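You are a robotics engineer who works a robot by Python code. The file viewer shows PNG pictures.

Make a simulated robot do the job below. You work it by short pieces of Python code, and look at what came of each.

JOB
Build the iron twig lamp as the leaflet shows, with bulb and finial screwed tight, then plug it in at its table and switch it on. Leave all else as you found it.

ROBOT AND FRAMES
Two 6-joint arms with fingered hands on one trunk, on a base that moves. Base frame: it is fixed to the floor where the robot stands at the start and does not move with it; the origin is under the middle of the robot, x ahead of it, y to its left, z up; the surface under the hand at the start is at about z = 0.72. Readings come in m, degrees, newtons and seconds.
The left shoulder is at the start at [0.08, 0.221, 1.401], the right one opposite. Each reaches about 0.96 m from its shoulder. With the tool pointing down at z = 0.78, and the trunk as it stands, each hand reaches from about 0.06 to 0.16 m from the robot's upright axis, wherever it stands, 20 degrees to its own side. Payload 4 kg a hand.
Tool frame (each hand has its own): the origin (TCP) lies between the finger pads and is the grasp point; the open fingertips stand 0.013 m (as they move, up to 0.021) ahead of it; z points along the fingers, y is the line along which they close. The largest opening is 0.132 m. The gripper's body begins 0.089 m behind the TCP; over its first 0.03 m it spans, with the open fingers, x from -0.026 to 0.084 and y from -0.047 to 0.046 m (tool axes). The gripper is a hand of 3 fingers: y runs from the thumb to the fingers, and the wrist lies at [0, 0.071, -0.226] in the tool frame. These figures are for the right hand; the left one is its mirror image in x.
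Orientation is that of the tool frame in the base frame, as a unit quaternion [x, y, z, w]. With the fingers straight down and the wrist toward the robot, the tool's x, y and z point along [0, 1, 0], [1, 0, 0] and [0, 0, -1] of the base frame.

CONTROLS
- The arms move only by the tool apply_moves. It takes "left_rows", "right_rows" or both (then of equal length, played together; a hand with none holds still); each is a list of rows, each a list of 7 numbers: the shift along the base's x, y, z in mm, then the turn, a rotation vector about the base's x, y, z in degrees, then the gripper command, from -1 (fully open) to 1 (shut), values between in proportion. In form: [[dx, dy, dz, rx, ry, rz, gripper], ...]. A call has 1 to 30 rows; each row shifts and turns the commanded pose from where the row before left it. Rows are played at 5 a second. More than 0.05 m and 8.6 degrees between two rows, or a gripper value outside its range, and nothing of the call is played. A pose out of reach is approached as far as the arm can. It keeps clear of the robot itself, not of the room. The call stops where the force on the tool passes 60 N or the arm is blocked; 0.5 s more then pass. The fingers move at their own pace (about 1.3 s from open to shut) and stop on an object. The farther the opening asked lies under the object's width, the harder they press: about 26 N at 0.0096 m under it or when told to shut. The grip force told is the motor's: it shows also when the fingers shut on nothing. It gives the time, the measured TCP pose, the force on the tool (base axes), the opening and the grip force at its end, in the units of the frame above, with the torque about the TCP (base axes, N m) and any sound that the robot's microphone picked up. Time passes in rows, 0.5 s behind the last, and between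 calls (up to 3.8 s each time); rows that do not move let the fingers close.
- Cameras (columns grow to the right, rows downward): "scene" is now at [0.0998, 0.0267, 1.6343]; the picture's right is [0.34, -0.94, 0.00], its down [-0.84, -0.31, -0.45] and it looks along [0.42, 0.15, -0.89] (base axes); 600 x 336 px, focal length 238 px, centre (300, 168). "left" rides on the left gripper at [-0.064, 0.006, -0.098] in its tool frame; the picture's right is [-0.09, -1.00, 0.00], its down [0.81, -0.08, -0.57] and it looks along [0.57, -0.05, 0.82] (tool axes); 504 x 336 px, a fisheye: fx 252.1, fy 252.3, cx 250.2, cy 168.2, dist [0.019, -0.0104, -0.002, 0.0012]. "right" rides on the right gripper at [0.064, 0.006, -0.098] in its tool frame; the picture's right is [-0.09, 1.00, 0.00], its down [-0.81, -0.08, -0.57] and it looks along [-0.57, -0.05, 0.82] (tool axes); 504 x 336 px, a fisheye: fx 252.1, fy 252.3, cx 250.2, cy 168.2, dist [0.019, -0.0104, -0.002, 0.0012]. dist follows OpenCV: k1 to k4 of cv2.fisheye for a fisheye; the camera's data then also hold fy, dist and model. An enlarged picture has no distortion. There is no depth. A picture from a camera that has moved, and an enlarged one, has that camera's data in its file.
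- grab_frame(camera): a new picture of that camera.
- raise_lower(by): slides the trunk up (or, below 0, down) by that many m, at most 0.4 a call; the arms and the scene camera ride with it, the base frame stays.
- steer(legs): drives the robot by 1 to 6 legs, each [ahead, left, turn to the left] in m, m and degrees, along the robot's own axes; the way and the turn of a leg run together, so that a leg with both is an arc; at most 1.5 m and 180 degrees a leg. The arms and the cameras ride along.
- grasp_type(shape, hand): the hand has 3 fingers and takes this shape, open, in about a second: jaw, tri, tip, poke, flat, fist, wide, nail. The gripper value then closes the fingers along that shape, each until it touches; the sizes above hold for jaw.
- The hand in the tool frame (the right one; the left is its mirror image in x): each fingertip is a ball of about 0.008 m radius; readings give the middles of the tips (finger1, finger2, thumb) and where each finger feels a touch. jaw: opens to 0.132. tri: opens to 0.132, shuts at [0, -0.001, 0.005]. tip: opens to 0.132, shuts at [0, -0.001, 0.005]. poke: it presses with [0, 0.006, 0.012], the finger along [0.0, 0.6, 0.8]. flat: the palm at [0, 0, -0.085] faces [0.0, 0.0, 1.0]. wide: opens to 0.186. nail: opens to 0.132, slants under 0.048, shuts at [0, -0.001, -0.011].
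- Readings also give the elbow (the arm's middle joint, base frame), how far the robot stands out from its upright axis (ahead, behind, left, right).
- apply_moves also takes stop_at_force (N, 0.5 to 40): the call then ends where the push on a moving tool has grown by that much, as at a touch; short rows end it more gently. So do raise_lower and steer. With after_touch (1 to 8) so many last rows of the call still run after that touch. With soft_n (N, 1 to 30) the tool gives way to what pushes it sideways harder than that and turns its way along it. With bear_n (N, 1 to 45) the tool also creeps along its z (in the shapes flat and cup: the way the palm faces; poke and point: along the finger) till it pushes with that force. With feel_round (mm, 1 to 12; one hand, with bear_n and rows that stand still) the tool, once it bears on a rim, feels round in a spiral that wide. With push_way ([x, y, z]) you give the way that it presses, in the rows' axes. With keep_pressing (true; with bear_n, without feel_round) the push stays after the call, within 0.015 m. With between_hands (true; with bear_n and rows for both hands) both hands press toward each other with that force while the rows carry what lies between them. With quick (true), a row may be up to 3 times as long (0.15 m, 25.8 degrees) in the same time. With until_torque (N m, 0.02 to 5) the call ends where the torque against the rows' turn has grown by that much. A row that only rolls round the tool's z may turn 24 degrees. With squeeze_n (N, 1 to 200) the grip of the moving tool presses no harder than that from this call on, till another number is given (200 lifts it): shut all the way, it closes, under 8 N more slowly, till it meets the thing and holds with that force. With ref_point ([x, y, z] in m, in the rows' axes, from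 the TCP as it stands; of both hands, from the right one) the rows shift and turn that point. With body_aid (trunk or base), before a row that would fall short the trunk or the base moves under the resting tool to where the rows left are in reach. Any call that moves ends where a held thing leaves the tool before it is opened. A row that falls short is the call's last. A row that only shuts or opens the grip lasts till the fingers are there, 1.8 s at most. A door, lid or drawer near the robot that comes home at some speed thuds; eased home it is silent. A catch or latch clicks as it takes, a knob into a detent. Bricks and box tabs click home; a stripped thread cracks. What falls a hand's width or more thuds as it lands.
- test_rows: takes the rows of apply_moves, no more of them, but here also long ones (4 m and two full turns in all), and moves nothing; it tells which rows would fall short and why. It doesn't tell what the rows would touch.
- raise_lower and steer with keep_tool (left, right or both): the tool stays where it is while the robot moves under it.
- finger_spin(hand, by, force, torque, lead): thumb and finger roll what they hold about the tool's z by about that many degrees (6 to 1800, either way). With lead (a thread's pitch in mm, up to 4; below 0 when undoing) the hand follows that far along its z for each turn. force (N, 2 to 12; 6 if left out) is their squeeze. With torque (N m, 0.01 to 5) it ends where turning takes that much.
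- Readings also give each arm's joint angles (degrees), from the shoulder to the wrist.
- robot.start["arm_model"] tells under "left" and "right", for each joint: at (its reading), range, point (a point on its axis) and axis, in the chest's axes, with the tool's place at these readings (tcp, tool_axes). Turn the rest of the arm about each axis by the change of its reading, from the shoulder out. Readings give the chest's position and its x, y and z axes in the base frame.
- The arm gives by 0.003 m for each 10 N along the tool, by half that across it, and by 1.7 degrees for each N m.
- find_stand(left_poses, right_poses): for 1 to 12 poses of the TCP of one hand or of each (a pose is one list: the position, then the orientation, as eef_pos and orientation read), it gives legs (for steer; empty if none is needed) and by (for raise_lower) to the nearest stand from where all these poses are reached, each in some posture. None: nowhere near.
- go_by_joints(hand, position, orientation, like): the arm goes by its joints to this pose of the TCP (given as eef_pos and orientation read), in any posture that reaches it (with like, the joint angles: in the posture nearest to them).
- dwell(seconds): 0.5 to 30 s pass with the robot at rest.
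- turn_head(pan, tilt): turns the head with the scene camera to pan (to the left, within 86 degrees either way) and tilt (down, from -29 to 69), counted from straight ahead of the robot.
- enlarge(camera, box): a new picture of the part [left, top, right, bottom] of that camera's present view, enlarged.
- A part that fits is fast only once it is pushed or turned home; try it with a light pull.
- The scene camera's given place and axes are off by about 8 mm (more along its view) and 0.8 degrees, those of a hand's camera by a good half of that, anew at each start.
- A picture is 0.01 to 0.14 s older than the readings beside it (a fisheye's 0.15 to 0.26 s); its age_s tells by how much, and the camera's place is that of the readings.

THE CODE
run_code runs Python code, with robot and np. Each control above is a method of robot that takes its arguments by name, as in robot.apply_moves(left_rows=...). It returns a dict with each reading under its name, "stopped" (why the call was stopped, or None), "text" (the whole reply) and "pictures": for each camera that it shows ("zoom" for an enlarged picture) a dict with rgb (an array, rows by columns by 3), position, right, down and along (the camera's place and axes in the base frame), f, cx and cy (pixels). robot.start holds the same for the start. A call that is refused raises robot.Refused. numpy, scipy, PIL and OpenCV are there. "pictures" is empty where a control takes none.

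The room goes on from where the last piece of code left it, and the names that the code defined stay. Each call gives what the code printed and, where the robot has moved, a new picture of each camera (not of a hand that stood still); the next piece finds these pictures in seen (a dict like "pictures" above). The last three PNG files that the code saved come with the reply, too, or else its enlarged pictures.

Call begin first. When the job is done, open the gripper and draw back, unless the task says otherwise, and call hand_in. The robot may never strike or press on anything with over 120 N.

Request:
begin()

```text
The code runs in /workdir/runs/start0.
clock: 0.0
left_eef_pos: [0.5295, 0.6841, 0.9842]
left_orientation: [0.707, 0.707, -0.001, 0.001]
left_contact_force: [-0.1, -0.1, 0.3]
left_torque: [0.0, 0.0, 0.0]
left_width: 0.132
left_grasp_force: 0.1
left_shape: jaw
left_fingertips: [[-0.0122, 0.0736, 0.0053], [0.0118, 0.0749, 0.0051], [0.0001, -0.0748, 0.0035]]
left_joint angles: [41.7, 63.9, 0.0, 22.8, -28.3, -115.8, -47.6]
left_elbow: [0.3456, 0.4556, 1.2711]
right_eef_pos: [0.6665, 0.0208, 0.986]
right_orientation: [0.707, 0.707, -0.002, 0.0]
right_contact_force: [0.6, 0.0, 0.0]
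right_torque: [-0.01, 0.02, -0.02]
right_width: 0.132
right_grasp_force: 0.0
right_shape: jaw
right_fingertips: [[0.012, 0.0744, 0.0046], [-0.0114, 0.0742, 0.0056], [0.0003, -0.0745, 0.0036]]
right_joint angles: [-20.2, 72.9, 0.0, 4.2, 14.1, -114.6, 21.7]
right_elbow: [0.4272, -0.0926, 1.328]
trunk travel left (down, up): [-0.654, 0.186]
robot x, y, heading: [0.002, 0.0016, -0.1]
stands out: [0.8, 0.29, 0.741, 0.31]
chest position: [0.0061, 0.003, 1.4011]
chest axes: [[1.0, 0.0, -0.0038], [0.0, 1.0, -0.0021], [0.0038, 0.0021, 1.0]]
head pan, tilt: [20.1, 63.1]
at 0 s; pictures: scene, right, left
```

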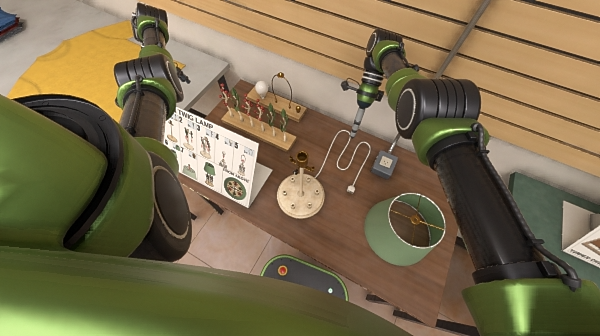

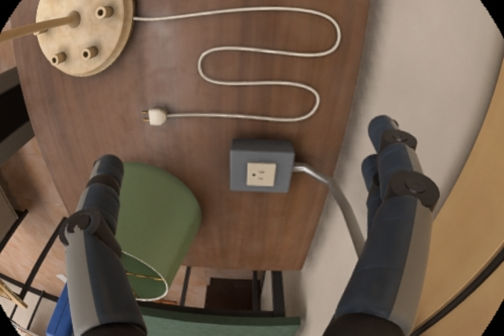

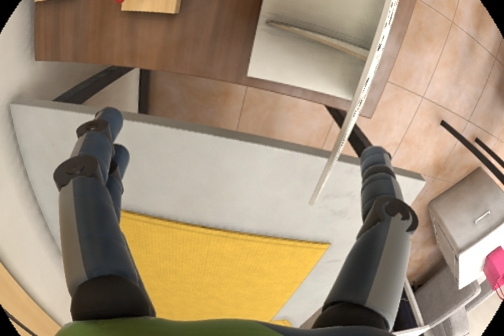

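```python
from PIL import Image
import json
print(robot.start.keys())
print(json.dumps(robot.start['arm_model'],default=lambda x:np.array(x).tolist()))
def save(p,name):
    Image.fromarray(np.asarray(p['rgb']).astype(np.uint8)).save(name)
def zoom(cam,box,name=None):
    r=robot.enlarge(camera=cam,box=box)
    p=r['pictures']['zoom']
    if name: save(p,name)
    return p
z1=zoom('scene',[160,105,270,215],'z1.png')
z2=zoom('scene',[205,65,315,160],'z2.png')
z3=zoom('scene',[260,120,410,230],'z3.png')
print(z1['rgb'].shape, {k:v for k,v in z1.items() if k!='rgb'})
```

```text
dict_keys(['stopped', 'text', 'clock', 'left_eef_pos', 'left_orientation', 'left_contact_force', 'left_torque', 'left_width', 'left_grasp_force', 'left_shape', 'left_fingertips', 'left_joint angles', 'left_elbow', 'right_eef_pos', 'right_orientation', 'right_contact_force', 'right_torque', 'right_width', 'right_grasp_force', 'right_shape', 'right_fingertips', 'right_joint angles', 'right_elbow', 'trunk travel left (down, up)', 'robot x, y, heading', 'stands out', 'chest position', 'chest axes', 'head pan, tilt', 'pictures', 'arm_model'])
{"left": {"at": [41.74, 63.94, 0.0, 22.83, -28.31, -115.79, -47.56], "range": [[-107.0, 107.0], [-66.0, 124.0], [0.0, 0.0], [2.0, 147.0], [-164.0, 164.0], [-115.0, 115.0], [-172.0, 172.0]], "point": [[0.0743, 0.2177, 0.1045], [0.0747, 0.2179, 0.0009], [0.1503, 0.2853, -0.0481], [0.339, 0.4535, -0.1283], [0.4191, 0.525, -0.1719], [0.5924, 0.6796, -0.184], [0.5477, 0.6797, -0.2378]], "axis": [[-0.0038, -0.0021, 1.0], [0.6658, -0.7462, 0.001], [0.0, 0.0, 0.0], [0.6658, -0.7462, 0.001], [-0.7452, -0.6648, 0.0521], [0.568, -0.6737, -0.4727], [0.6388, -0.0012, 0.7693]], "slides": [false, false, false, false, false, false, false], "tcp": [0.5228, 0.68, -0.41], "tool_axes":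 [[-0.0004, 1.0, 0.0019], [1.0, 0.0004, 0.0051], [0.0051, 0.0019, -1.0]]}, "right": {"at": [-20.19, 72.91, 0.0, 4.24, 14.11, -114.56, 21.69], "range": [[-107.0, 107.0], [-66.0, 124.0], [0.0, 0.0], [2.0, 147.0], [-164.0, 164.0], [-115.0, 115.0], [-172.0, 172.0]], "point": [[0.0743, -0.224, 0.1036], [0.0747, -0.2238, 0.0], [0.1757, -0.1866, -0.0326], [0.4218, -0.096, -0.0724], [0.5143, -0.062, -0.1333], [0.7273, 0.0164, -0.1841], [0.6826, 0.0165, -0.238]], "axis": [[0.0038, 0.0021, -1.0], [0.3452, -0.9385, -0.0007], [0.0, 0.0, 0.0], [0.3452, -0.9385, -0.0007], [0.9159, 0.337, -0.2183], [0.2847, -0.9284, -0.2386], [-0.6382, 0.0021, -0.7699]], "slides": [false, false, false, false, false, false, false], "tcp": [0.6579, 0.017, -0.4101], "tool_axes": [[-0.0002, 1.0, 0.0029], [1.0, 0.0001, 0.006], [0.006, 0.0029, -1.0]]}}
(336, 600, 3) {'position': array([0.0998, 0.0267, 1.6343]), 'right': array([ 3.438e-01, -9.391e-01,  7.000e-04]), 'down': array([-0.8394, -0.3076, -0.4481]), 'along': array([ 0.421 ,  0.1535, -0.894 ]), 'f': 725.6, 'cx': 559.6, 'cy': 192.4, 'age_s': 0.019}
at 0 s; pictures: z1.png, z2.png, z3.png
```

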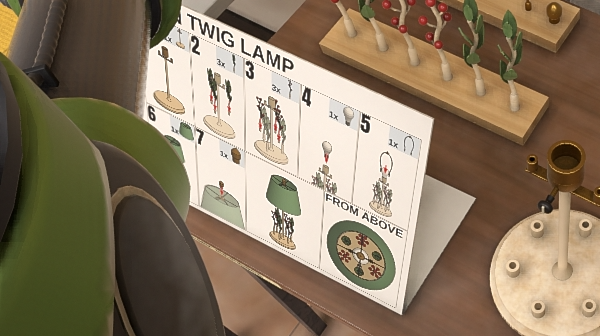

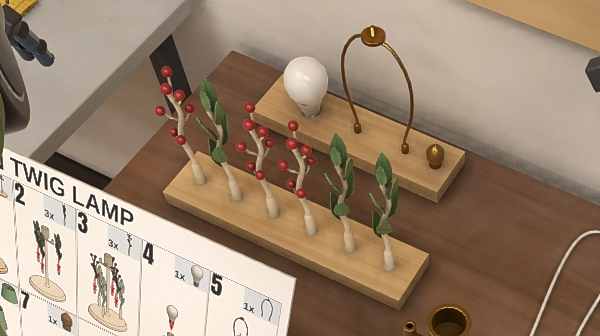

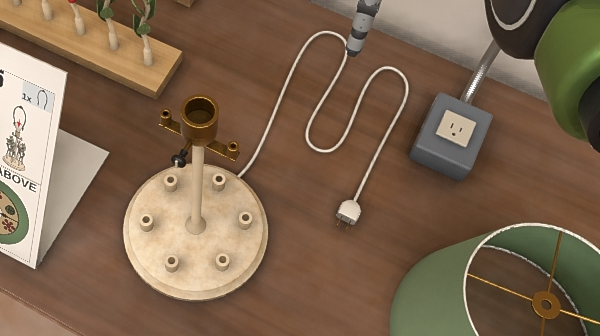

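```python
z1=zoom('scene',[165,110,225,165],'z1.png')
z2=zoom('scene',[205,125,262,180],'z2.png')
z3=zoom('scene',[195,160,255,210],'z3.png')
print(z1['rgb'].shape, {k:v for k,v in z1.items() if k!='rgb'})
```

```text
(336, 600, 3) {'position': array([0.0998, 0.0267, 1.6343]), 'right': array([ 3.438e-01, -9.391e-01,  7.000e-04]), 'down': array([-0.8394, -0.3076, -0.4481]), 'along': array([ 0.421 ,  0.1535, -0.894 ]), 'f': 1451.1, 'cx': 941.5, 'cy': 354.3, 'age_s': 0.019}
at 0 s; pictures: z1.png, z2.png, z3.png
```

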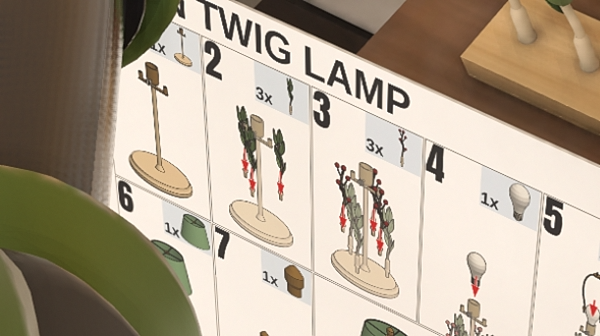

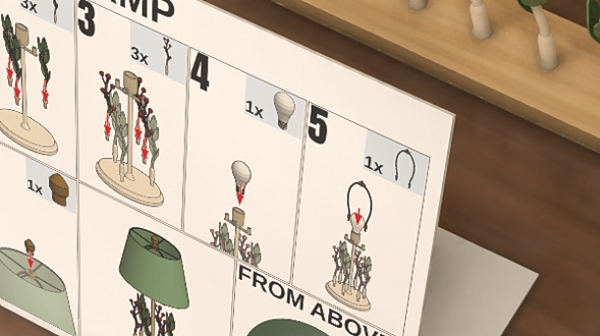

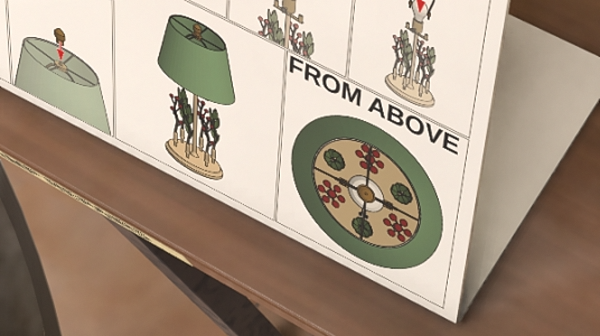

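```python
import cv2, time
from scipy.spatial.transform import Rotation as Rot
np.set_printoptions(precision=4,suppress=True,linewidth=150)
def ray(p,u,v):
    if p.get('model') or 'dist' in p and p.get('dist') is not None:
        K=np.array([[p['f'],0,p['cx']],[0,p.get('fy',p['f']),p['cy']],[0,0,1.]])
        x,y=cv2.fisheye.undistortPoints(np.array([[[u,v]]],float),K,np.array(p['dist'],float))[0,0]
    else:
        x=(u-p['cx'])/p['f'];y=(v-p['cy'])/p['f']
    d=np.array(p['along'])+x*np.array(p['right'])+y*np.array(p['down'])
    return np.array(p['position'],float),d/np.linalg.norm(d)
def onz(p,u,v,z):
    o,d=ray(p,u,v); return o+d*(z-o[2])/d[2]
def proj(p,X):
    X=np.array(X,float)-np.array(p['position'])
    c=np.array([X@np.array(p['right']),X@np.array(p['down']),X@np.array(p['along'])])
    if p.get('dist') is not None:
        K=np.array([[p['f'],0,p['cx']],[0,p.get('fy',p['f']),p['cy']],[0,0,1.]])
        return cv2.fisheye.projectPoints(c.reshape(1,1,3),np.zeros(3),np.zeros(3),K,np.array(p['dist'],float))[0][0,0]
    return np.array([p['cx']+p['f']*c[0]/c[2],p['cy']+p['f']*c[1]/c[2]])
def tri(*obs):
    A=np.zeros((3,3));b=np.zeros(3);R=[]
    for p,u,v in obs:
        o,d=ray(p,u,v);M=np.eye(3)-np.outer(d,d);A+=M;b+=M@o;R.append((M,o))
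    X=np.linalg.solve(A,b)
    return X,np.array([np.linalg.norm(M@(X-o)) for M,o in R])
S0=robot.start['pictures']['scene'];R0=robot.start['pictures']['right'];L0=robot.start['pictures']['left']
print({k:v for k,v in R0.items() if k!='rgb'})
for n,uv in dict(base=(300,196),plug=(351,189),outlet=(386,165),shade=(395,235),rackL=(224,118),rackR=(293,143),bulb=(262,100),fin=(298,114),leafl=(248,209),tabl=(242,81),tabr=(432,322)).items():
    print(n,onz(S0,*uv,0.72))
print(tri((S0,351,189),(R0,156,117)))
print(tri((S0,386,162),(R0,261,174)))
```

```text
{'position': array([0.6718, 0.0829, 1.0823]), 'right': array([ 0.9958, -0.0918, -0.0021]), 'down': array([-0.0737, -0.814 ,  0.5762]), 'along': array([-0.0546, -0.5736, -0.8174]), 'f': 252.1, 'cx': 250.2, 'cy': 168.2, 'fy': 252.3, 'dist': array([ 0.019 , -0.0104, -0.002 ,  0.0012]), 'model': 'fisheye', 'age_s': 0.172}
base [0.4108 0.1399 0.72  ]
plug [ 0.5118 -0.0471  0.72  ]
outlet [ 0.6723 -0.1614  0.72  ]
shade [ 0.3881 -0.2502  0.72  ]
rackL [0.6573 0.6197 0.72  ]
rackR [0.6388 0.2573 0.72  ]
bulb [0.8237 0.4945 0.72  ]
fin [0.8027 0.2937 0.72  ]
leafl [0.2888 0.3147 0.72  ]
tabl [0.907  0.6473 0.72  ]
tabr [ 0.1521 -0.4118  0.72  ]
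(array([ 0.5086, -0.0494,  0.7299]), array([0.0033, 0.0033]))
(array([ 0.6645, -0.1531,  0.7594]), array([0.0033, 0.0033]))
at 0 s; pictures: none, as the robot has not moved
```

```python
z1=zoom('scene',[212,78,292,134],'z1.png')
z2=zoom('scene',[245,66,325,122],'z2.png')
z3=zoom('scene',[265,148,345,222],'z3.png')
```

```text
at 0 s; pictures: z1.png, z2.png, z3.png
```

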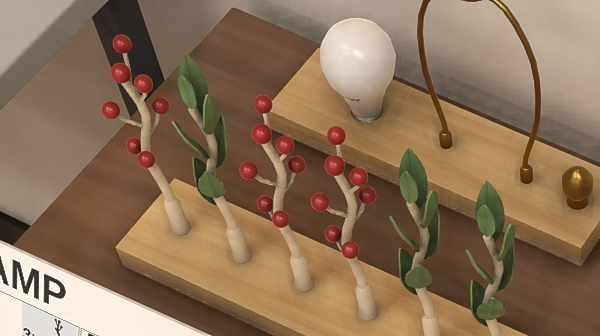

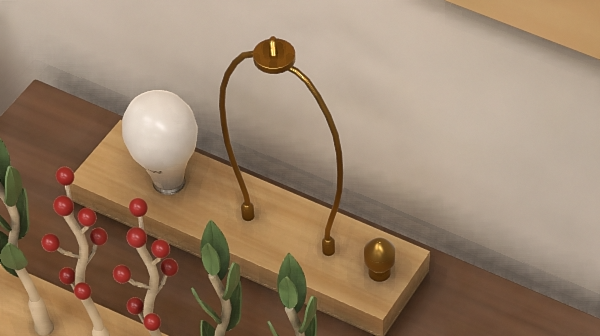

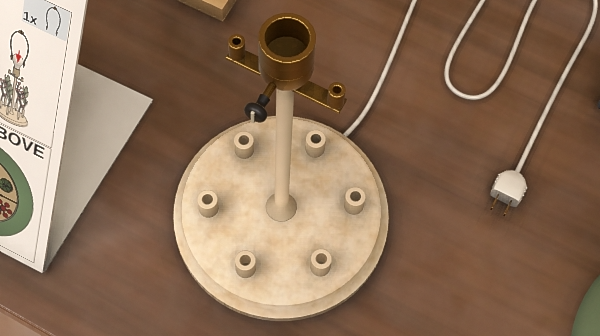

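```python
z4=zoom('scene',[355,185,455,275],'z1.png')
z5=zoom('right',[125,95,205,140],'z2.png')
z6=zoom('right',[215,130,315,200],'z3.png')
```

```text
at 0 s; pictures: z1.png, z2.png, z3.png
```

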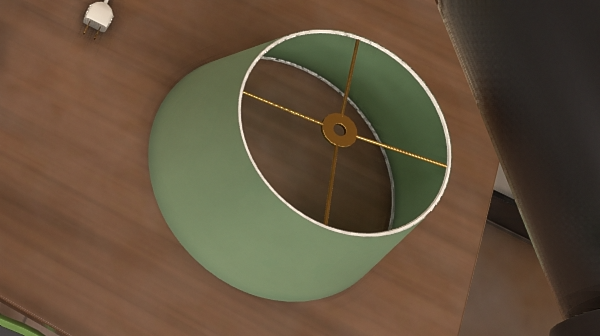

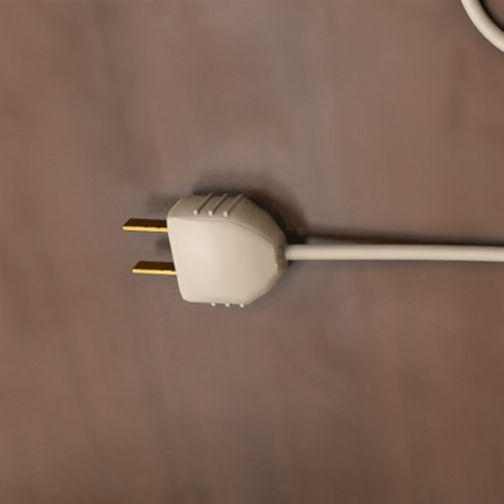

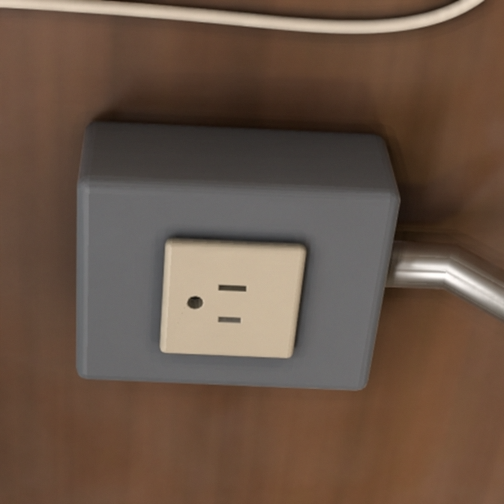

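```python
from scipy.optimize import least_squares
AM=robot.start['arm_model']
ST={'r':robot.start}
def st(): return ST['r']
def upd(r):
    if 'left_eef_pos' in r: ST['r']=r
    return r
def fk_chest(hand,q,allpts=False):
    m=AM[hand];R=np.eye(3);t=np.zeros(3);pts=[]
    for i in range(7):
        p=np.array(m['point'][i]);pts.append(R@p+t)
        a=np.array(m['axis'][i],float)
        if np.linalg.norm(a)<.5: continue
        a/=np.linalg.norm(a)
        Ri=Rot.from_rotvec(a*np.radians(q[i]-m['at'][i])).as_matrix()
        t=R@(p-Ri@p)+t;R=R@Ri
    P=R@np.array(m['tcp'])+t;Q=R@np.array(m['tool_axes']).T
    return (P,Q,np.array(pts)) if allpts else (P,Q)
def chest():
    r=st();return np.array(r['chest position']),np.array(r['chest axes']).T
def fk(hand,q,ch=None):
    c,C=ch or chest();P,Q,pts=fk_chest(hand,q,True);return c+C@P,C@Q,c+pts@C.T
def ik(hand,P,Q,ch=None,seeds=None,n=12):
    m=AM[hand];idx=[0,1,3,4,5,6];rg=np.array(m['range'])[idx];sols=[]
    rs=np.random.RandomState(0)
    S=[np.array(s,float)[idx] for s in (seeds or [])]+[rs.uniform(rg[:,0],rg[:,1]) for _ in range(n)]
    def full(x): return np.array([x[0],x[1],0,x[2],x[3],x[4],x[5]])
    def f(x):
        p,R,_=fk(hand,full(x),ch)
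        return np.r_[(p-P)*10,Rot.from_matrix(R@Q.T).as_rotvec()]
    for s in S:
        o=least_squares(f,np.clip(s,rg[:,0]+.1,rg[:,1]-.1),bounds=(rg[:,0],rg[:,1]),max_nfev=60,x_scale=30)
        if np.linalg.norm(o.fun)<0.004 and not any(np.abs(full(o.x)-q).max()<3 for q in sols): sols.append(full(o.x))
    return sols
def pose(hand):
    r=st();return np.array(r[hand+'_eef_pos'],float),Rot.from_quat(r[hand+'_orientation']).as_matrix()
def quat(Q): return Rot.from_matrix(Q).as_quat().tolist()
for h in ['left','right']:
    p,R,pts=fk(h,st()[h+'_joint angles']);print(p,pose(h)[0]);print(pts)
print(st()['right_eef_pos'],st()['right_orientation'])
def ori(hand,az,tilt,roll=0):
    # tool z points to azimuth az, tilt deg below the horizontal; camera side up; roll about tool z
    a,t=np.radians(az),np.radians(tilt)
    z=np.array([np.cos(a)*np.cos(t),np.sin(a)*np.cos(t),-np.sin(t)])
    up=np.array([np.cos(a)*np.sin(t),np.sin(a)*np.sin(t),np.cos(t)])
    x=up if hand=='right' else -up
    Q=np.c_[x,np.cross(z,x),z]
    return Q@Rot.from_euler('z',roll,degrees=True).as_matrix()
t0=time.time()
for az in [-30,0,30,60,90,120]:
  for tilt in [15,45,90]:
    s=ik('right',np.array([0.47,0.12,0.80]),ori('right',az,tilt),n=6)
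    print(az,tilt,[np.round(q).astype(int).tolist() for q in s])
print(time.time()-t0)
```

```text
[0.5273 0.6814 0.9871] [0.5295 0.6841 0.9842]
[[0.0808 0.2209 1.5049]
 [0.0808 0.2209 1.4013]
 [0.1562 0.2881 1.3518]
 [0.3447 0.456  1.2703]
 [0.4247 0.5273 1.2261]
 [0.598  0.6817 1.2128]
 [0.553  0.6817 1.1592]]
[0.662  0.019  0.9882] [0.6665 0.0208 0.986 ]
[[ 0.0808 -0.2208  1.5049]
 [ 0.0808 -0.2208  1.4013]
 [ 0.1817 -0.1837  1.3682]
 [ 0.4276 -0.0931  1.3272]
 [ 0.5198 -0.0592  1.2658]
 [ 0.7326  0.0191  1.2139]
 [ 0.6876  0.019   1.1602]]
[0.6665, 0.0208, 0.986] [0.707, 0.707, -0.002, 0.0]
-30 15 [[-67, 15, 0, 47, 85, 55, 35], [-67, 15, 0, 47, -95, -55, -145]]
-30 45 [[-59, 7, 0, 77, 131, 45, 5]]
-30 90 [[-38, 11, 0, 83, 16, -57, 154], [-38, 11, 0, 83, -164, 57, -26]]
0 15 [[-58, -3, 0, 70, 58, 19, 47], [-58, -3, 0, 70, -122, -19, -133]]
0 45 [[-50, -3, 0, 89, 0, -28, 122]]
0 90 [[-35, 14, 0, 78, 34, -71, 120], [-35, 14, 0, 78, -146, 71, -60]]
30 15 [[-36, -7, 0, 75, 102, -35, -13], [-36, -7, 0, 75, -78, 35, 167]]
30 45 [[-35, -4, 0, 90, 50, -51, 57], [-35, -4, 0, 89, -130, 51, -123]]
30 90 [[-33, 20, 0, 70, 40, -88, 93], [-33, 20, 0, 70, -140, 88, -87]]
60 15 [[-19, 4, 0, 63, 82, -78, -12], [-19, 4, 0, 63, -98, 78, 168]]
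60 45 [[-24, 5, 0, 79, 58, -83, 30], [-24, 5, 0, 79, -122, 83, -150]]
60 90 [[-34, 27, 0, 59, 36, -103, 67], [-34, 27, 0, 59, -144, 103, -113]]
90 15 [[-15, 35, 0, 12, -116, 100, 142]]
90 45 [[-22, 20, 0, 58, 51, -107, 7]]
90 90 [[-37, 34, 0, 49, -155, 114, -140], [-37, 34, 0, 49, 25, -114, 40]]
120 15 []
120 45 []
120 90 []
6.4029927253723145
at 0 s; pictures: none, as the robot has not moved
```

```python
G={'left':-1.,'right':-1.}
def gw(w): return float(np.clip(1-2*w/0.132,-1,1))
def brief(r,hand=None):
    for h in ([hand] if hand else ['left','right']):
        print(h[0],'P',np.round(r[h+'_eef_pos'],4),'F',r[h+'_contact_force'],'T',r[h+'_torque'],'w',r[h+'_width'],'g',r[h+'_grasp_force'],'q',np.round(r[h+'_joint angles']).astype(int).tolist())
    if r.get('stopped'): print('STOPPED:',r['stopped'])
    for k in r:
        if 'sound' in k or 'hear' in k: print(k,r[k])
def mkrows(P0,Q0,P,Q,g,step=0.03,ang=6.,n=None):
    d=np.array(P)-P0;rv=Rot.from_matrix(Q@Q0.T).as_rotvec(degrees=True)
    n=n or max(1,int(np.ceil(max(np.linalg.norm(d)/step,np.linalg.norm(rv)/ang))))
    return [[*(d*1000/n),*(rv/n),g] for _ in range(n)]
def play(hand,rows,quiet=False,**kw):
    rows=[[float(x) for x in r] for r in rows]
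    for i in range(0,len(rows),30):
        r=upd(robot.apply_moves(**{hand+'_rows':rows[i:i+30]},**kw));G[hand]=rows[min(i+29,len(rows)-1)][6]
        if r['stopped']: break
    if not quiet or r['stopped']: brief(r,hand)
    return r
def goto(hand,P=None,Q=None,g=None,step=0.03,ang=6.,quiet=False,**kw):
    P0,Q0=pose(hand)
    P=P0 if P is None else np.array(P,float);Q=Q0 if Q is None else Q
    r=play(hand,mkrows(P0,Q0,P,Q,G[hand] if g is None else g,step,ang),quiet=quiet,**kw)
    p,R=pose(hand)
    if not quiet: print('  err mm',np.round((p-P)*1000,1),'deg',np.round(Rot.from_matrix(R@Q.T).as_rotvec(degrees=True),2))
    return r
def test(hand,P,Q):
    P0,Q0=pose(hand)
    r=robot.test_rows(**{hand+'_rows':[[float(x) for x in a] for a in mkrows(P0,Q0,P,Q,G[hand],0.05,8.5)]})
    print(r['text']);return r
def grab(cam):
    r=robot.grab_frame(camera=cam);return r['pictures'][cam]
r=upd(robot.raise_lower(by=0.15));print(r['text'])
S1=grab('scene');R1=grab('right');L1=grab('left')
print(tri((S0,302,157),(S0,302,157.0001)) if 0 else '')
o,d=ray(S0,302,157)
for z in [.9,.95,1.0,1.05]: print(z,onz(S0,302,157,z))
```

```text
clock: 2.5
left_eef_pos: [0.5303, 0.6838, 1.1317]
left_orientation: [0.707, 0.707, -0.002, 0.001]
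left_contact_force: [-0.3, -0.1, 0.3]
left_torque: [0.04, 0.02, 0.03]
left_width: 0.132
left_grasp_force: 0.1
left_shape: jaw
left_fingertips: [[-0.0122, 0.0736, 0.0053], [0.0118, 0.0749, 0.0051], [0.0001, -0.0748, 0.0035]]
left_joint angles: [41.7, 63.9, 0.0, 22.7, -28.3, -115.7, -47.5]
left_elbow: [0.3428, 0.4554, 1.4201]
right_eef_pos: [0.6663, 0.0218, 1.1356]
right_orientation: [0.707, 0.707, -0.003, 0.0]
right_contact_force: [0.1, 0.0, -0.5]
right_torque: [0.0, 0.02, -0.04]
right_width: 0.132
right_grasp_force: 0.0
right_shape: jaw
right_fingertips: [[0.012, 0.0744, 0.0046], [-0.0114, 0.0742, 0.0056], [0.0003, -0.0745, 0.0036]]
right_joint angles: [-20.2, 72.8, 0.0, 4.3, 14.1, -114.7, 21.7]
right_elbow: [0.4245, -0.0914, 1.4764]
trunk travel left (down, up): [-0.804, 0.036]
robot x, y, heading: [0.002, 0.0016, -0.1]
stands out: [0.801, 0.29, 0.741, 0.309]
chest position: [0.0066, 0.0033, 1.5508]
chest axes: [[1.0, 0.0, -0.004], [0.0, 1.0, -0.0021], [0.004, 0.0021, 1.0]]
head pan, tilt: [20.1, 63.1]

0.9 [0.4889 0.1611 0.9   ]
0.95 [0.4624 0.152  0.95  ]
1.0 [0.4359 0.1428 1.    ]
1.05 [0.4094 0.1337 1.05  ]
at 3 s; pictures: scene, right, left
```

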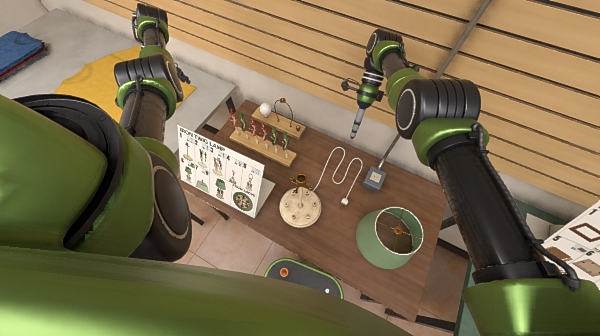

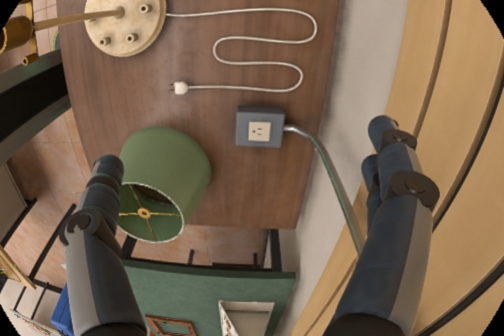

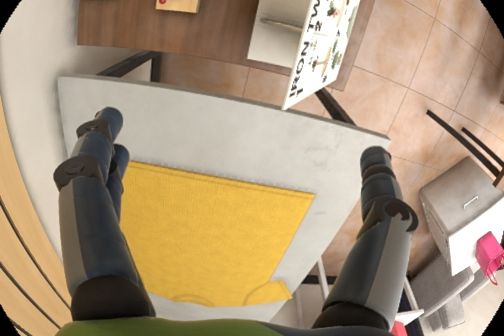

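```python
z=zoom('scene',[172,122,272,218],'z1.png')
Q=ori('right',20,55);P=np.array([0.43,0.12,1.14])
test('right',P,Q)
print(ik('right',P,Q,seeds=[st()['right_joint angles']],n=0))
```

```text
right hand would fall short: row 1, 2, 3, 4, 5, 6, 7, 8, 9, 10 (row 1: joint 3, 5 at its end (1 is at the shoulder); short by 0.024 m and 7.0 degrees; another posture of the arm reaches the last pose; with body_aid the robot looks for a place from which the rows are in reach)
right fingertips at the last pose, as now bent (base frame): [[0.463, 0.052, 1.144], [0.444, 0.045, 1.131], [0.402, 0.188, 1.138]]
[]
at 3 s; pictures: scene, z1.png
```

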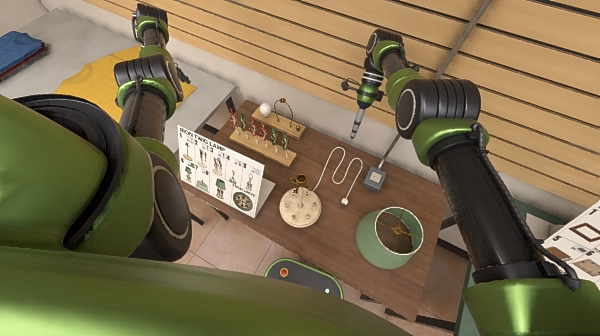

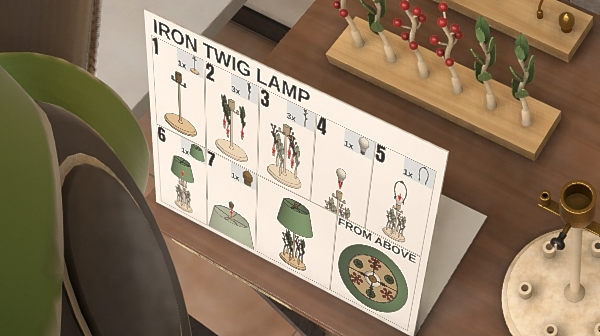

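```python
print([np.round(q) for q in ik('right',P,Q)])
def track(hand,wps,q0=None,ch=None,verbose=True):
    q=np.array(q0 if q0 is not None else st()[hand+'_joint angles'],float)
    P0,Q0,_=fk(hand,q,ch);out=[]
    for k,(P,Q) in enumerate(wps):
        rv=Rot.from_matrix(Q@Q0.T).as_rotvec();n=max(1,int(max(np.linalg.norm(P-P0)/.03,np.linalg.norm(rv)/.12)))
        for i in range(1,n+1):
            s=ik(hand,P0+(P-P0)*i/n,Rot.from_rotvec(rv*i/n).as_matrix()@Q0,ch,seeds=[q],n=0)
            if not s:
                if verbose: print('fail wp',k,i,n,np.round(q))
                return None
            if np.abs(s[0]-q).max()>35 and verbose: print('jump',k,i,np.round(q),np.round(s[0]))
            q=s[0];out.append(q)
        if verbose: print('wp',k,np.round(q).astype(int))
        P0,Q0=P,Q
    return out
P1=np.array([0.62,-0.02,1.13]);Q1=ori('right',50,80)
o=track('right',[(P1,Q1),(P,Q)])
```

```text
[array([-42.,  -1.,   0., 123.,  26., -77., 104.]), array([ -42.,   -1.,    0.,  123., -154.,   77.,  -76.])]
fail wp 0 1 5 [ -20.   73.    0.    4.   14. -115.   22.]
at 3 s; pictures: none, as the robot has not moved
```

```python
def jpath(hand,qs,dq=5.):
    q0=np.array(st()[hand+'_joint angles'],float);W=[]
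    for q1 in qs:
        q1=np.array(q1,float);n=max(1,int(np.ceil(np.abs(q1-q0).max()/dq)))
        for i in range(1,n+1): W.append(q0+(q1-q0)*i/n)
        q0=q1
    return W
def jrows(hand,W,g=None,Pend=None):
    P0,Q0=pose(hand);Pm,Qm,_=fk(hand,st()[hand+'_joint angles']);off=P0-Pm;rows=[]
    for i,q in enumerate(W):
        P,Q,_=fk(hand,q);P=P+off*(1-(i+1)/len(W))
        rows+=mkrows(P0,Q0,P,Q,G[hand] if g is None else g,0.045,8.);P0,Q0=P,Q
    return rows
def jshow(hand,W,k=3):
    for q in W[::k]+[W[-1]]:
        P,Q,pts=fk(hand,q);print(np.round(q).astype(int),'tcp',np.round(P,2),'wrist',np.round(pts[5],2),'elb',np.round(pts[3],2))
qT=ik('right',P,Q)[0]
W=jpath('right',[qT]);jshow('right',W)
```

```text
[ -21   70    0    9   15 -113   25] tcp [0.67 0.03 1.12] wrist [0.73 0.03 1.35] elb [ 0.42 -0.09  1.46]
[ -24   60    0   24   16 -108   35] tcp [0.68 0.06 1.09] wrist [0.7  0.06 1.33] elb [ 0.4  -0.08  1.4 ]
[ -27   51    0   39   18 -104   46] tcp [0.68 0.09 1.07] wrist [0.67 0.08 1.31] elb [ 0.36 -0.08  1.35]
[-29  42   0  54  19 -99  56] tcp [0.66 0.11 1.06] wrist [0.62 0.09 1.29] elb [ 0.32 -0.08  1.3 ]
[-32  33   0  69  20 -94  66] tcp [0.63 0.12 1.06] wrist [0.57 0.09 1.29] elb [ 0.28 -0.1   1.26]
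[-35  24   0  84  22 -90  77] tcp [0.58 0.13 1.07] wrist [0.51 0.08 1.29] elb [ 0.23 -0.11  1.22]
[-38  14   0  98  23 -85  87] tcp [0.53 0.13 1.09] wrist [0.44 0.06 1.29] elb [ 0.18 -0.14  1.2 ]
[-41   5   0 113  25 -80  97] tcp [0.47 0.13 1.11] wrist [0.38 0.03 1.31] elb [ 0.13 -0.17  1.18]
[-42  -1   0 123  26 -77 104] tcp [0.43 0.12 1.14] wrist [0.33 0.01 1.32] elb [ 0.1  -0.2   1.18]
at 3 s; pictures: none, as the robot has not moved
```

```python
W=jpath('right',[[-34,43,0,69,20,-100,66],qT]);jshow('right',W)
zs=[fk('right',q)[0][2] for q in W];print(min(zs))
if min(zs)>1.10:
    r=play('right',jrows('right',W))
    goto('right',P,Q)
```

```text
[ -21   71    0    9   15 -114   25] tcp [0.67 0.03 1.13] wrist [0.73 0.03 1.36] elb [ 0.42 -0.09  1.46]
[ -24   64    0   24   16 -110   35] tcp [0.69 0.07 1.13] wrist [0.71 0.07 1.37] elb [ 0.4  -0.07  1.42]
[ -28   57    0   39   17 -107   46] tcp [0.7  0.11 1.14] wrist [0.68 0.09 1.37] elb [ 0.38 -0.07  1.38]
[ -31   50    0   54   19 -103   56] tcp [0.69 0.14 1.15] wrist [0.64 0.11 1.38] elb [ 0.35 -0.06  1.34]
[ -34   43    0   69   20 -100   66] tcp [0.66 0.17 1.18] wrist [0.59 0.12 1.4 ] elb [ 0.32 -0.06  1.3 ]
[-36  31   0  84  22 -94  76] tcp [0.61 0.17 1.15] wrist [0.53 0.11 1.36] elb [ 0.26 -0.09  1.25]
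[-39  19   0  99  23 -88  87] tcp [0.55 0.16 1.13] wrist [0.46 0.08 1.33] elb [ 0.2  -0.12  1.21]
[-41   7   0 113  25 -81  97] tcp [0.48 0.14 1.13] wrist [0.38 0.04 1.32] elb [ 0.14 -0.17  1.18]
[-42  -1   0 123  26 -77 104] tcp [0.43 0.12 1.14] wrist [0.33 0.01 1.32] elb [ 0.1  -0.2   1.18]
1.1280524920627195
r P [0.6985 0.075  1.1308] F [-0.5, 0.9, -0.8] T [-0.02, -0.01, -0.03] w 0.132 g 0.0 q [-24, 75, 0, 0, 15, -98, 32]
r P [0.6983 0.0767 1.1312] F [-0.1, 0.7, -0.1] T [0.0, 0.03, -0.01] w 0.132 g 0.0 q [-24, 75, 0, 0, 15, -98, 32]
  err mm [268.3 -43.3  -8.8] deg [-35.65  12.31  55.53]
at 4 s; pictures: scene, right
```

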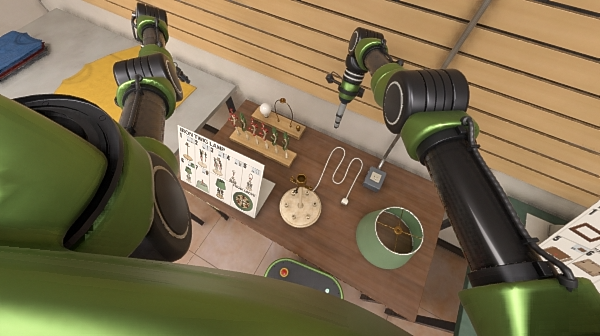

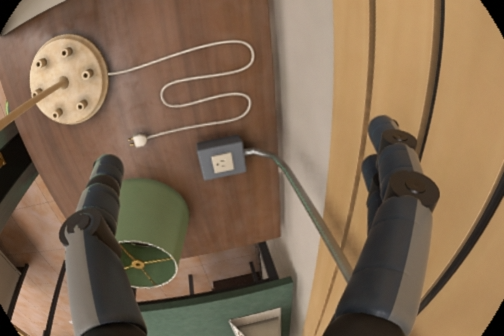

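```python
print(r['text'])
def gbj(hand,P,Q,like=None):
    kw=dict(hand=hand,position=[float(x) for x in P],orientation=quat(Q))
    if like is not None: kw['like']=[float(x) for x in like]
    r=upd(robot.go_by_joints(**kw));brief(r,hand);return r
qm=[-34,43,0,69,20,-100,66]
Pm,Qm,_=fk('right',qm)
r=gbj('right',Pm,Qm,qm)
```

```text
clock: 4.1
left_eef_pos: [0.5311, 0.6835, 1.1345]
left_orientation: [0.707, 0.707, -0.002, 0.001]
left_contact_force: [-0.5, 0.4, -0.1]
left_torque: [0.02, 0.01, 0.02]
left_width: 0.132
left_grasp_force: 0.0
left_shape: jaw
left_fingertips: [[-0.0122, 0.0736, 0.0053], [0.0118, 0.0749, 0.0051], [0.0001, -0.0748, 0.0035]]
left_joint angles: [41.7, 64.2, 0.0, 22.3, -28.3, -115.7, -47.5]
left_elbow: [0.3421, 0.458, 1.4226]
right_eef_pos: [0.6985, 0.075, 1.1308]
right_orientation: [0.752, 0.649, 0.077, 0.081]
right_contact_force: [-0.5, 0.9, -0.8]
right_torque: [-0.02, -0.01, -0.03]
right_width: 0.132
right_grasp_force: 0.0
right_shape: jaw
right_fingertips: [[0.012, 0.0744, 0.0046], [-0.0114, 0.0742, 0.0056], [0.0003, -0.0745, 0.0036]]
right_joint angles: [-24.4, 75.3, 0.0, 0.0, 15.0, -97.8, 31.6]
right_elbow: [0.4198, -0.0644, 1.4933]
right hand out of reach, approached as far as the arm can: row 5 (row 5: joint 3 at its end (1 is at the shoulder); short by 0.012 m and 4.0 degrees)
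right joints allow a turn about the tool's z of: [0.0, 0.0]
trunk travel left (down, up): [-0.804, 0.036]
robot x, y, heading: [0.002, 0.0016, -0.1]
stands out: [0.784, 0.29, 0.742, 0.312]
chest position: [0.0066, 0.0033, 1.5508]
chest axes: [[1.0, 0.0, -0.0039], [0.0, 1.0, -0.0021], [0.0039, 0.0021, 1.0]]
head pan, tilt: [20.1, 63.1]
r P [0.6638 0.1705 1.1767] F [-0.6, -0.3, 0.4] T [-0.01, -0.05, -0.01] w 0.132 g 0.1 q [-34, 42, 0, 71, 20, -101, 66]
at 8 s; pictures: scene, right
```

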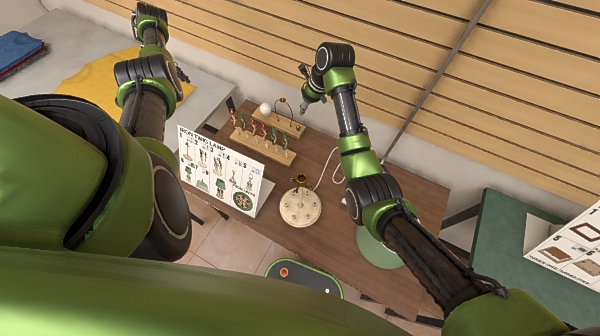

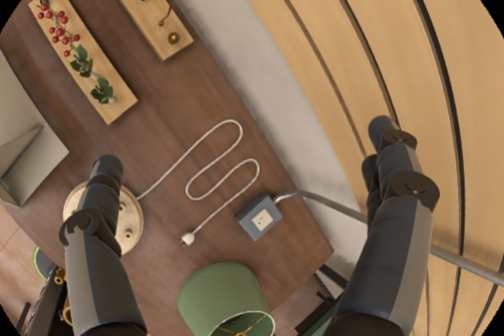

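```python
SH=[]
CAL={'right':np.zeros(6),'left':np.zeros(6),'scene':np.zeros(6)}
def camT(p): return np.array(p['position'],float),Rot.from_matrix(np.c_[p['right'],p['down'],p['along']]).as_matrix()
def shot(cam,box=None,name=None):
    full=dict(grab(cam));p=full if box is None else dict(zoom(cam,[int(round(b)) for b in box]))
    p['cam']=cam;p['fullT']=camT(full);p['rawT']=camT(p)
    p['tool']={h:pose(h) for h in ['left','right']};p['id']=len(SH);SH.append(p);fix(p)
    if name: save(p,name)
    return p
def corr(p,c):
    o,R=p['fullT'];dR=R@Rot.from_rotvec(c[3:6]).as_matrix()@R.T
    return p['rawT'][0]+R@c[:3],dR@p['rawT'][1]
def fix(p):
    o,R=corr(p,CAL[p['cam']]);p['position']=o;p['right'],p['down'],p['along']=R.T
def look(cam,X,half=30,name=None):
    f=dict(grab(cam));f['cam']=cam;f['fullT']=f['rawT']=camT(f);fix(f)
    u,v=proj(f,X);H,Wd=f['rgb'].shape[:2]
    hv=half if cam!='scene' else half*.56
    u=np.clip(u,half,Wd-half);v=np.clip(v,hv,H-hv)
    return shot(cam,[u-half,v-hv,u+half,v+hv],name)
a=shot('right');a2=shot('right',[130,20,370,260])
goto('right',P,Q)
b=shot('right');b2=look('right',[0.425,0.14,0.75],45,'z1.png');b3=look('right',[0.425,0.14,1.0],80,'z2.png')
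print(b2['id'],b3['id'],{k:v for k,v in b2.items() if k not in('rgb','tool')})
```

```text
r P [0.4305 0.1198 1.1387] F [-0.3, -0.5, -0.1] T [0.02, 0.0, -0.01] w 0.132 g 0.1 q [-42, -1, 0, 124, 26, -77, 105]
  err mm [ 0.5 -0.2 -1.3] deg [ 0.11  0.17 -0.51]
3 4 {'position': array([0.4285, 0.1101, 1.2543]), 'right': array([ 0.2638, -0.963 , -0.0546]), 'down': array([-0.9644, -0.2644,  0.0026]), 'along': array([-0.017 ,  0.0519, -0.9985]), 'f': 1380.5, 'cx': 258.5, 'cy': 270.1, 'age_s': 0.172, 'cam': 'right', 'fullT': (array([0.4285, 0.1101, 1.2543]), array([[ 0.2638, -0.9644, -0.017 ],
       [-0.963 , -0.2644,  0.0519],
       [-0.0546,  0.0026, -0.9985]])), 'rawT': (array([0.4285, 0.1101, 1.2543]), array([[ 0.2638, -0.9644, -0.017 ],
       [-0.963 , -0.2644,  0.0519],
       [-0.0546,  0.0026, -0.9985]])), 'id': 3}
at 10 s; pictures: scene, right, z1.png, z2.png
```

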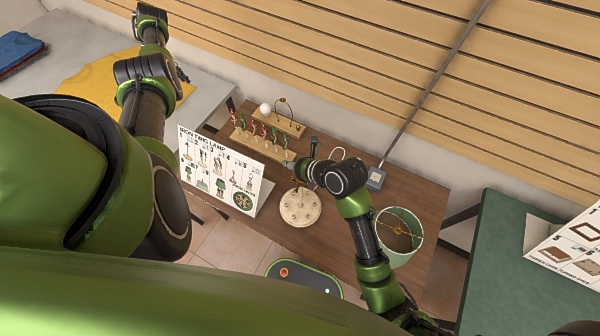

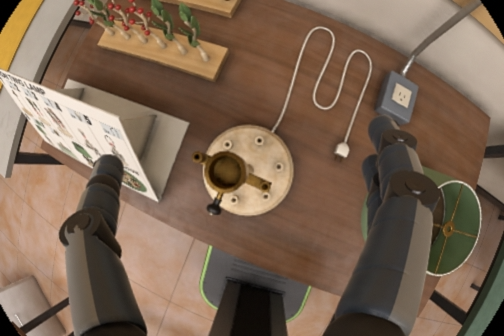

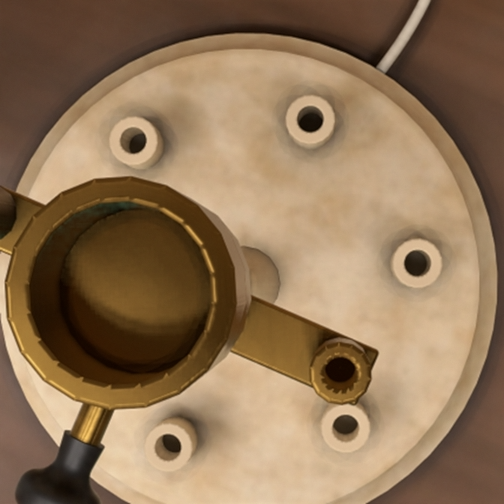

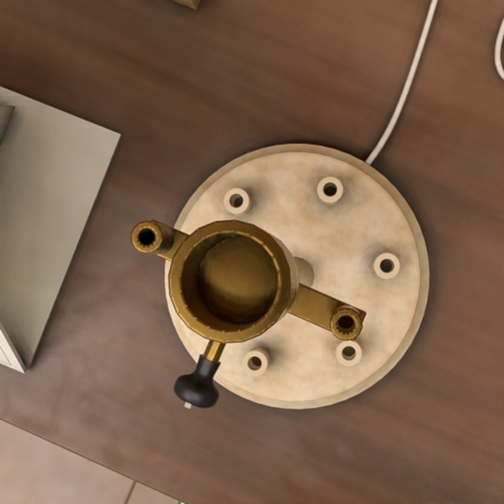

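```python
views=[((0.43,0.06,1.13),-25,55),((0.48,0.17,1.13),65,60),((0.50,0.0,1.05),70,25),((0.55,-0.02,0.98),40,50)]
wps=[(np.array(p),ori('right',a,t)) for p,a,t in views]
o=track('right',wps)
```

```text
wp 0 [-53  -2   0 123 -18 -73 153]
wp 1 [ -32   20    0   95   52 -108   66]
wp 2 [  -1    6    0   85   70 -111   10]
wp 3 [ -7   4   0  88  54 -87  42]
at 10 s; pictures: none, as the robot has not moved
```

```python
VS=[[b,b2,b3]]
for i,(p_,q_) in enumerate(wps):
    if i==2: goto('right',[0.50,0.0,1.13],q_,quiet=True)
    goto('right',p_,q_)
    robot.dwell(seconds=0.5)
    upd(robot.dwell(seconds=0.5))
    VS.append([shot('right'),look('right',[0.425,0.14,0.75],60),look('right',[0.62,0.35,0.8],70)])
def montage(ps,name,cols=3,scale=1.):
    ims=[np.asarray(p['rgb'] if isinstance(p,dict) else p).astype(np.uint8) for p in ps]
    h=max(i.shape[0] for i in ims);w=max(i.shape[1] for i in ims);rows=(len(ims)+cols-1)//cols
    M=np.zeros((rows*h,min(cols,len(ims))*w,3),np.uint8)
    for k,im in enumerate(ims): M[k//cols*h:k//cols*h+im.shape[0],k%cols*w:k%cols*w+im.shape[1]]=im
    if scale!=1: M=cv2.resize(M,None,fx=scale,fy=scale,interpolation=cv2.INTER_AREA)
    Image.fromarray(M).save(name)
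montage([v[0] for v in VS[1:]],'z1.png',2)
montage([v[1] for v in VS[1:]],'z2.png',2)
montage([v[2] for v in VS[1:]],'z3.png',2)
```

```text
r P [0.43   0.0592 1.13  ] F [-0.1, 0.0, 0.1] T [-0.01, 0.0, -0.01] w 0.132 g 0.0 q [-53, -3, 0, 124, -18, -72, 152]
  err mm [ 0.  -0.8  0. ] deg [-0.   -0.16  0.3 ]
r P [0.4795 0.1702 1.1288] F [0.6, -0.6, -0.1] T [0.02, -0.03, 0.0] w 0.132 g 0.1 q [-32, 20, 0, 97, 52, -109, 67]
  err mm [-0.5  0.2 -1.2] deg [-0.22 -0.09 -0.07]
r P [ 0.4997 -0.0013  1.0506] F [0.4, -0.5, 0.2] T [0.02, -0.02, 0.02] w 0.132 g 0.0 q [0, 5, 0, 86, 70, -111, 10]
  err mm [-0.3 -1.3  0.6] deg [ 0.05  0.25 -0.12]
r P [ 0.5505 -0.0178  0.9799] F [-0.5, -1.0, -0.7] T [-0.01, 0.02, -0.01] w 0.132 g 0.0 q [-8, 4, 0, 89, 54, -87, 42]
  err mm [ 0.5  2.2 -0.1] deg [-0.16 -0.17  0.26]
at 25 s; pictures: scene, right, z1.png, z2.png, z3.png
```

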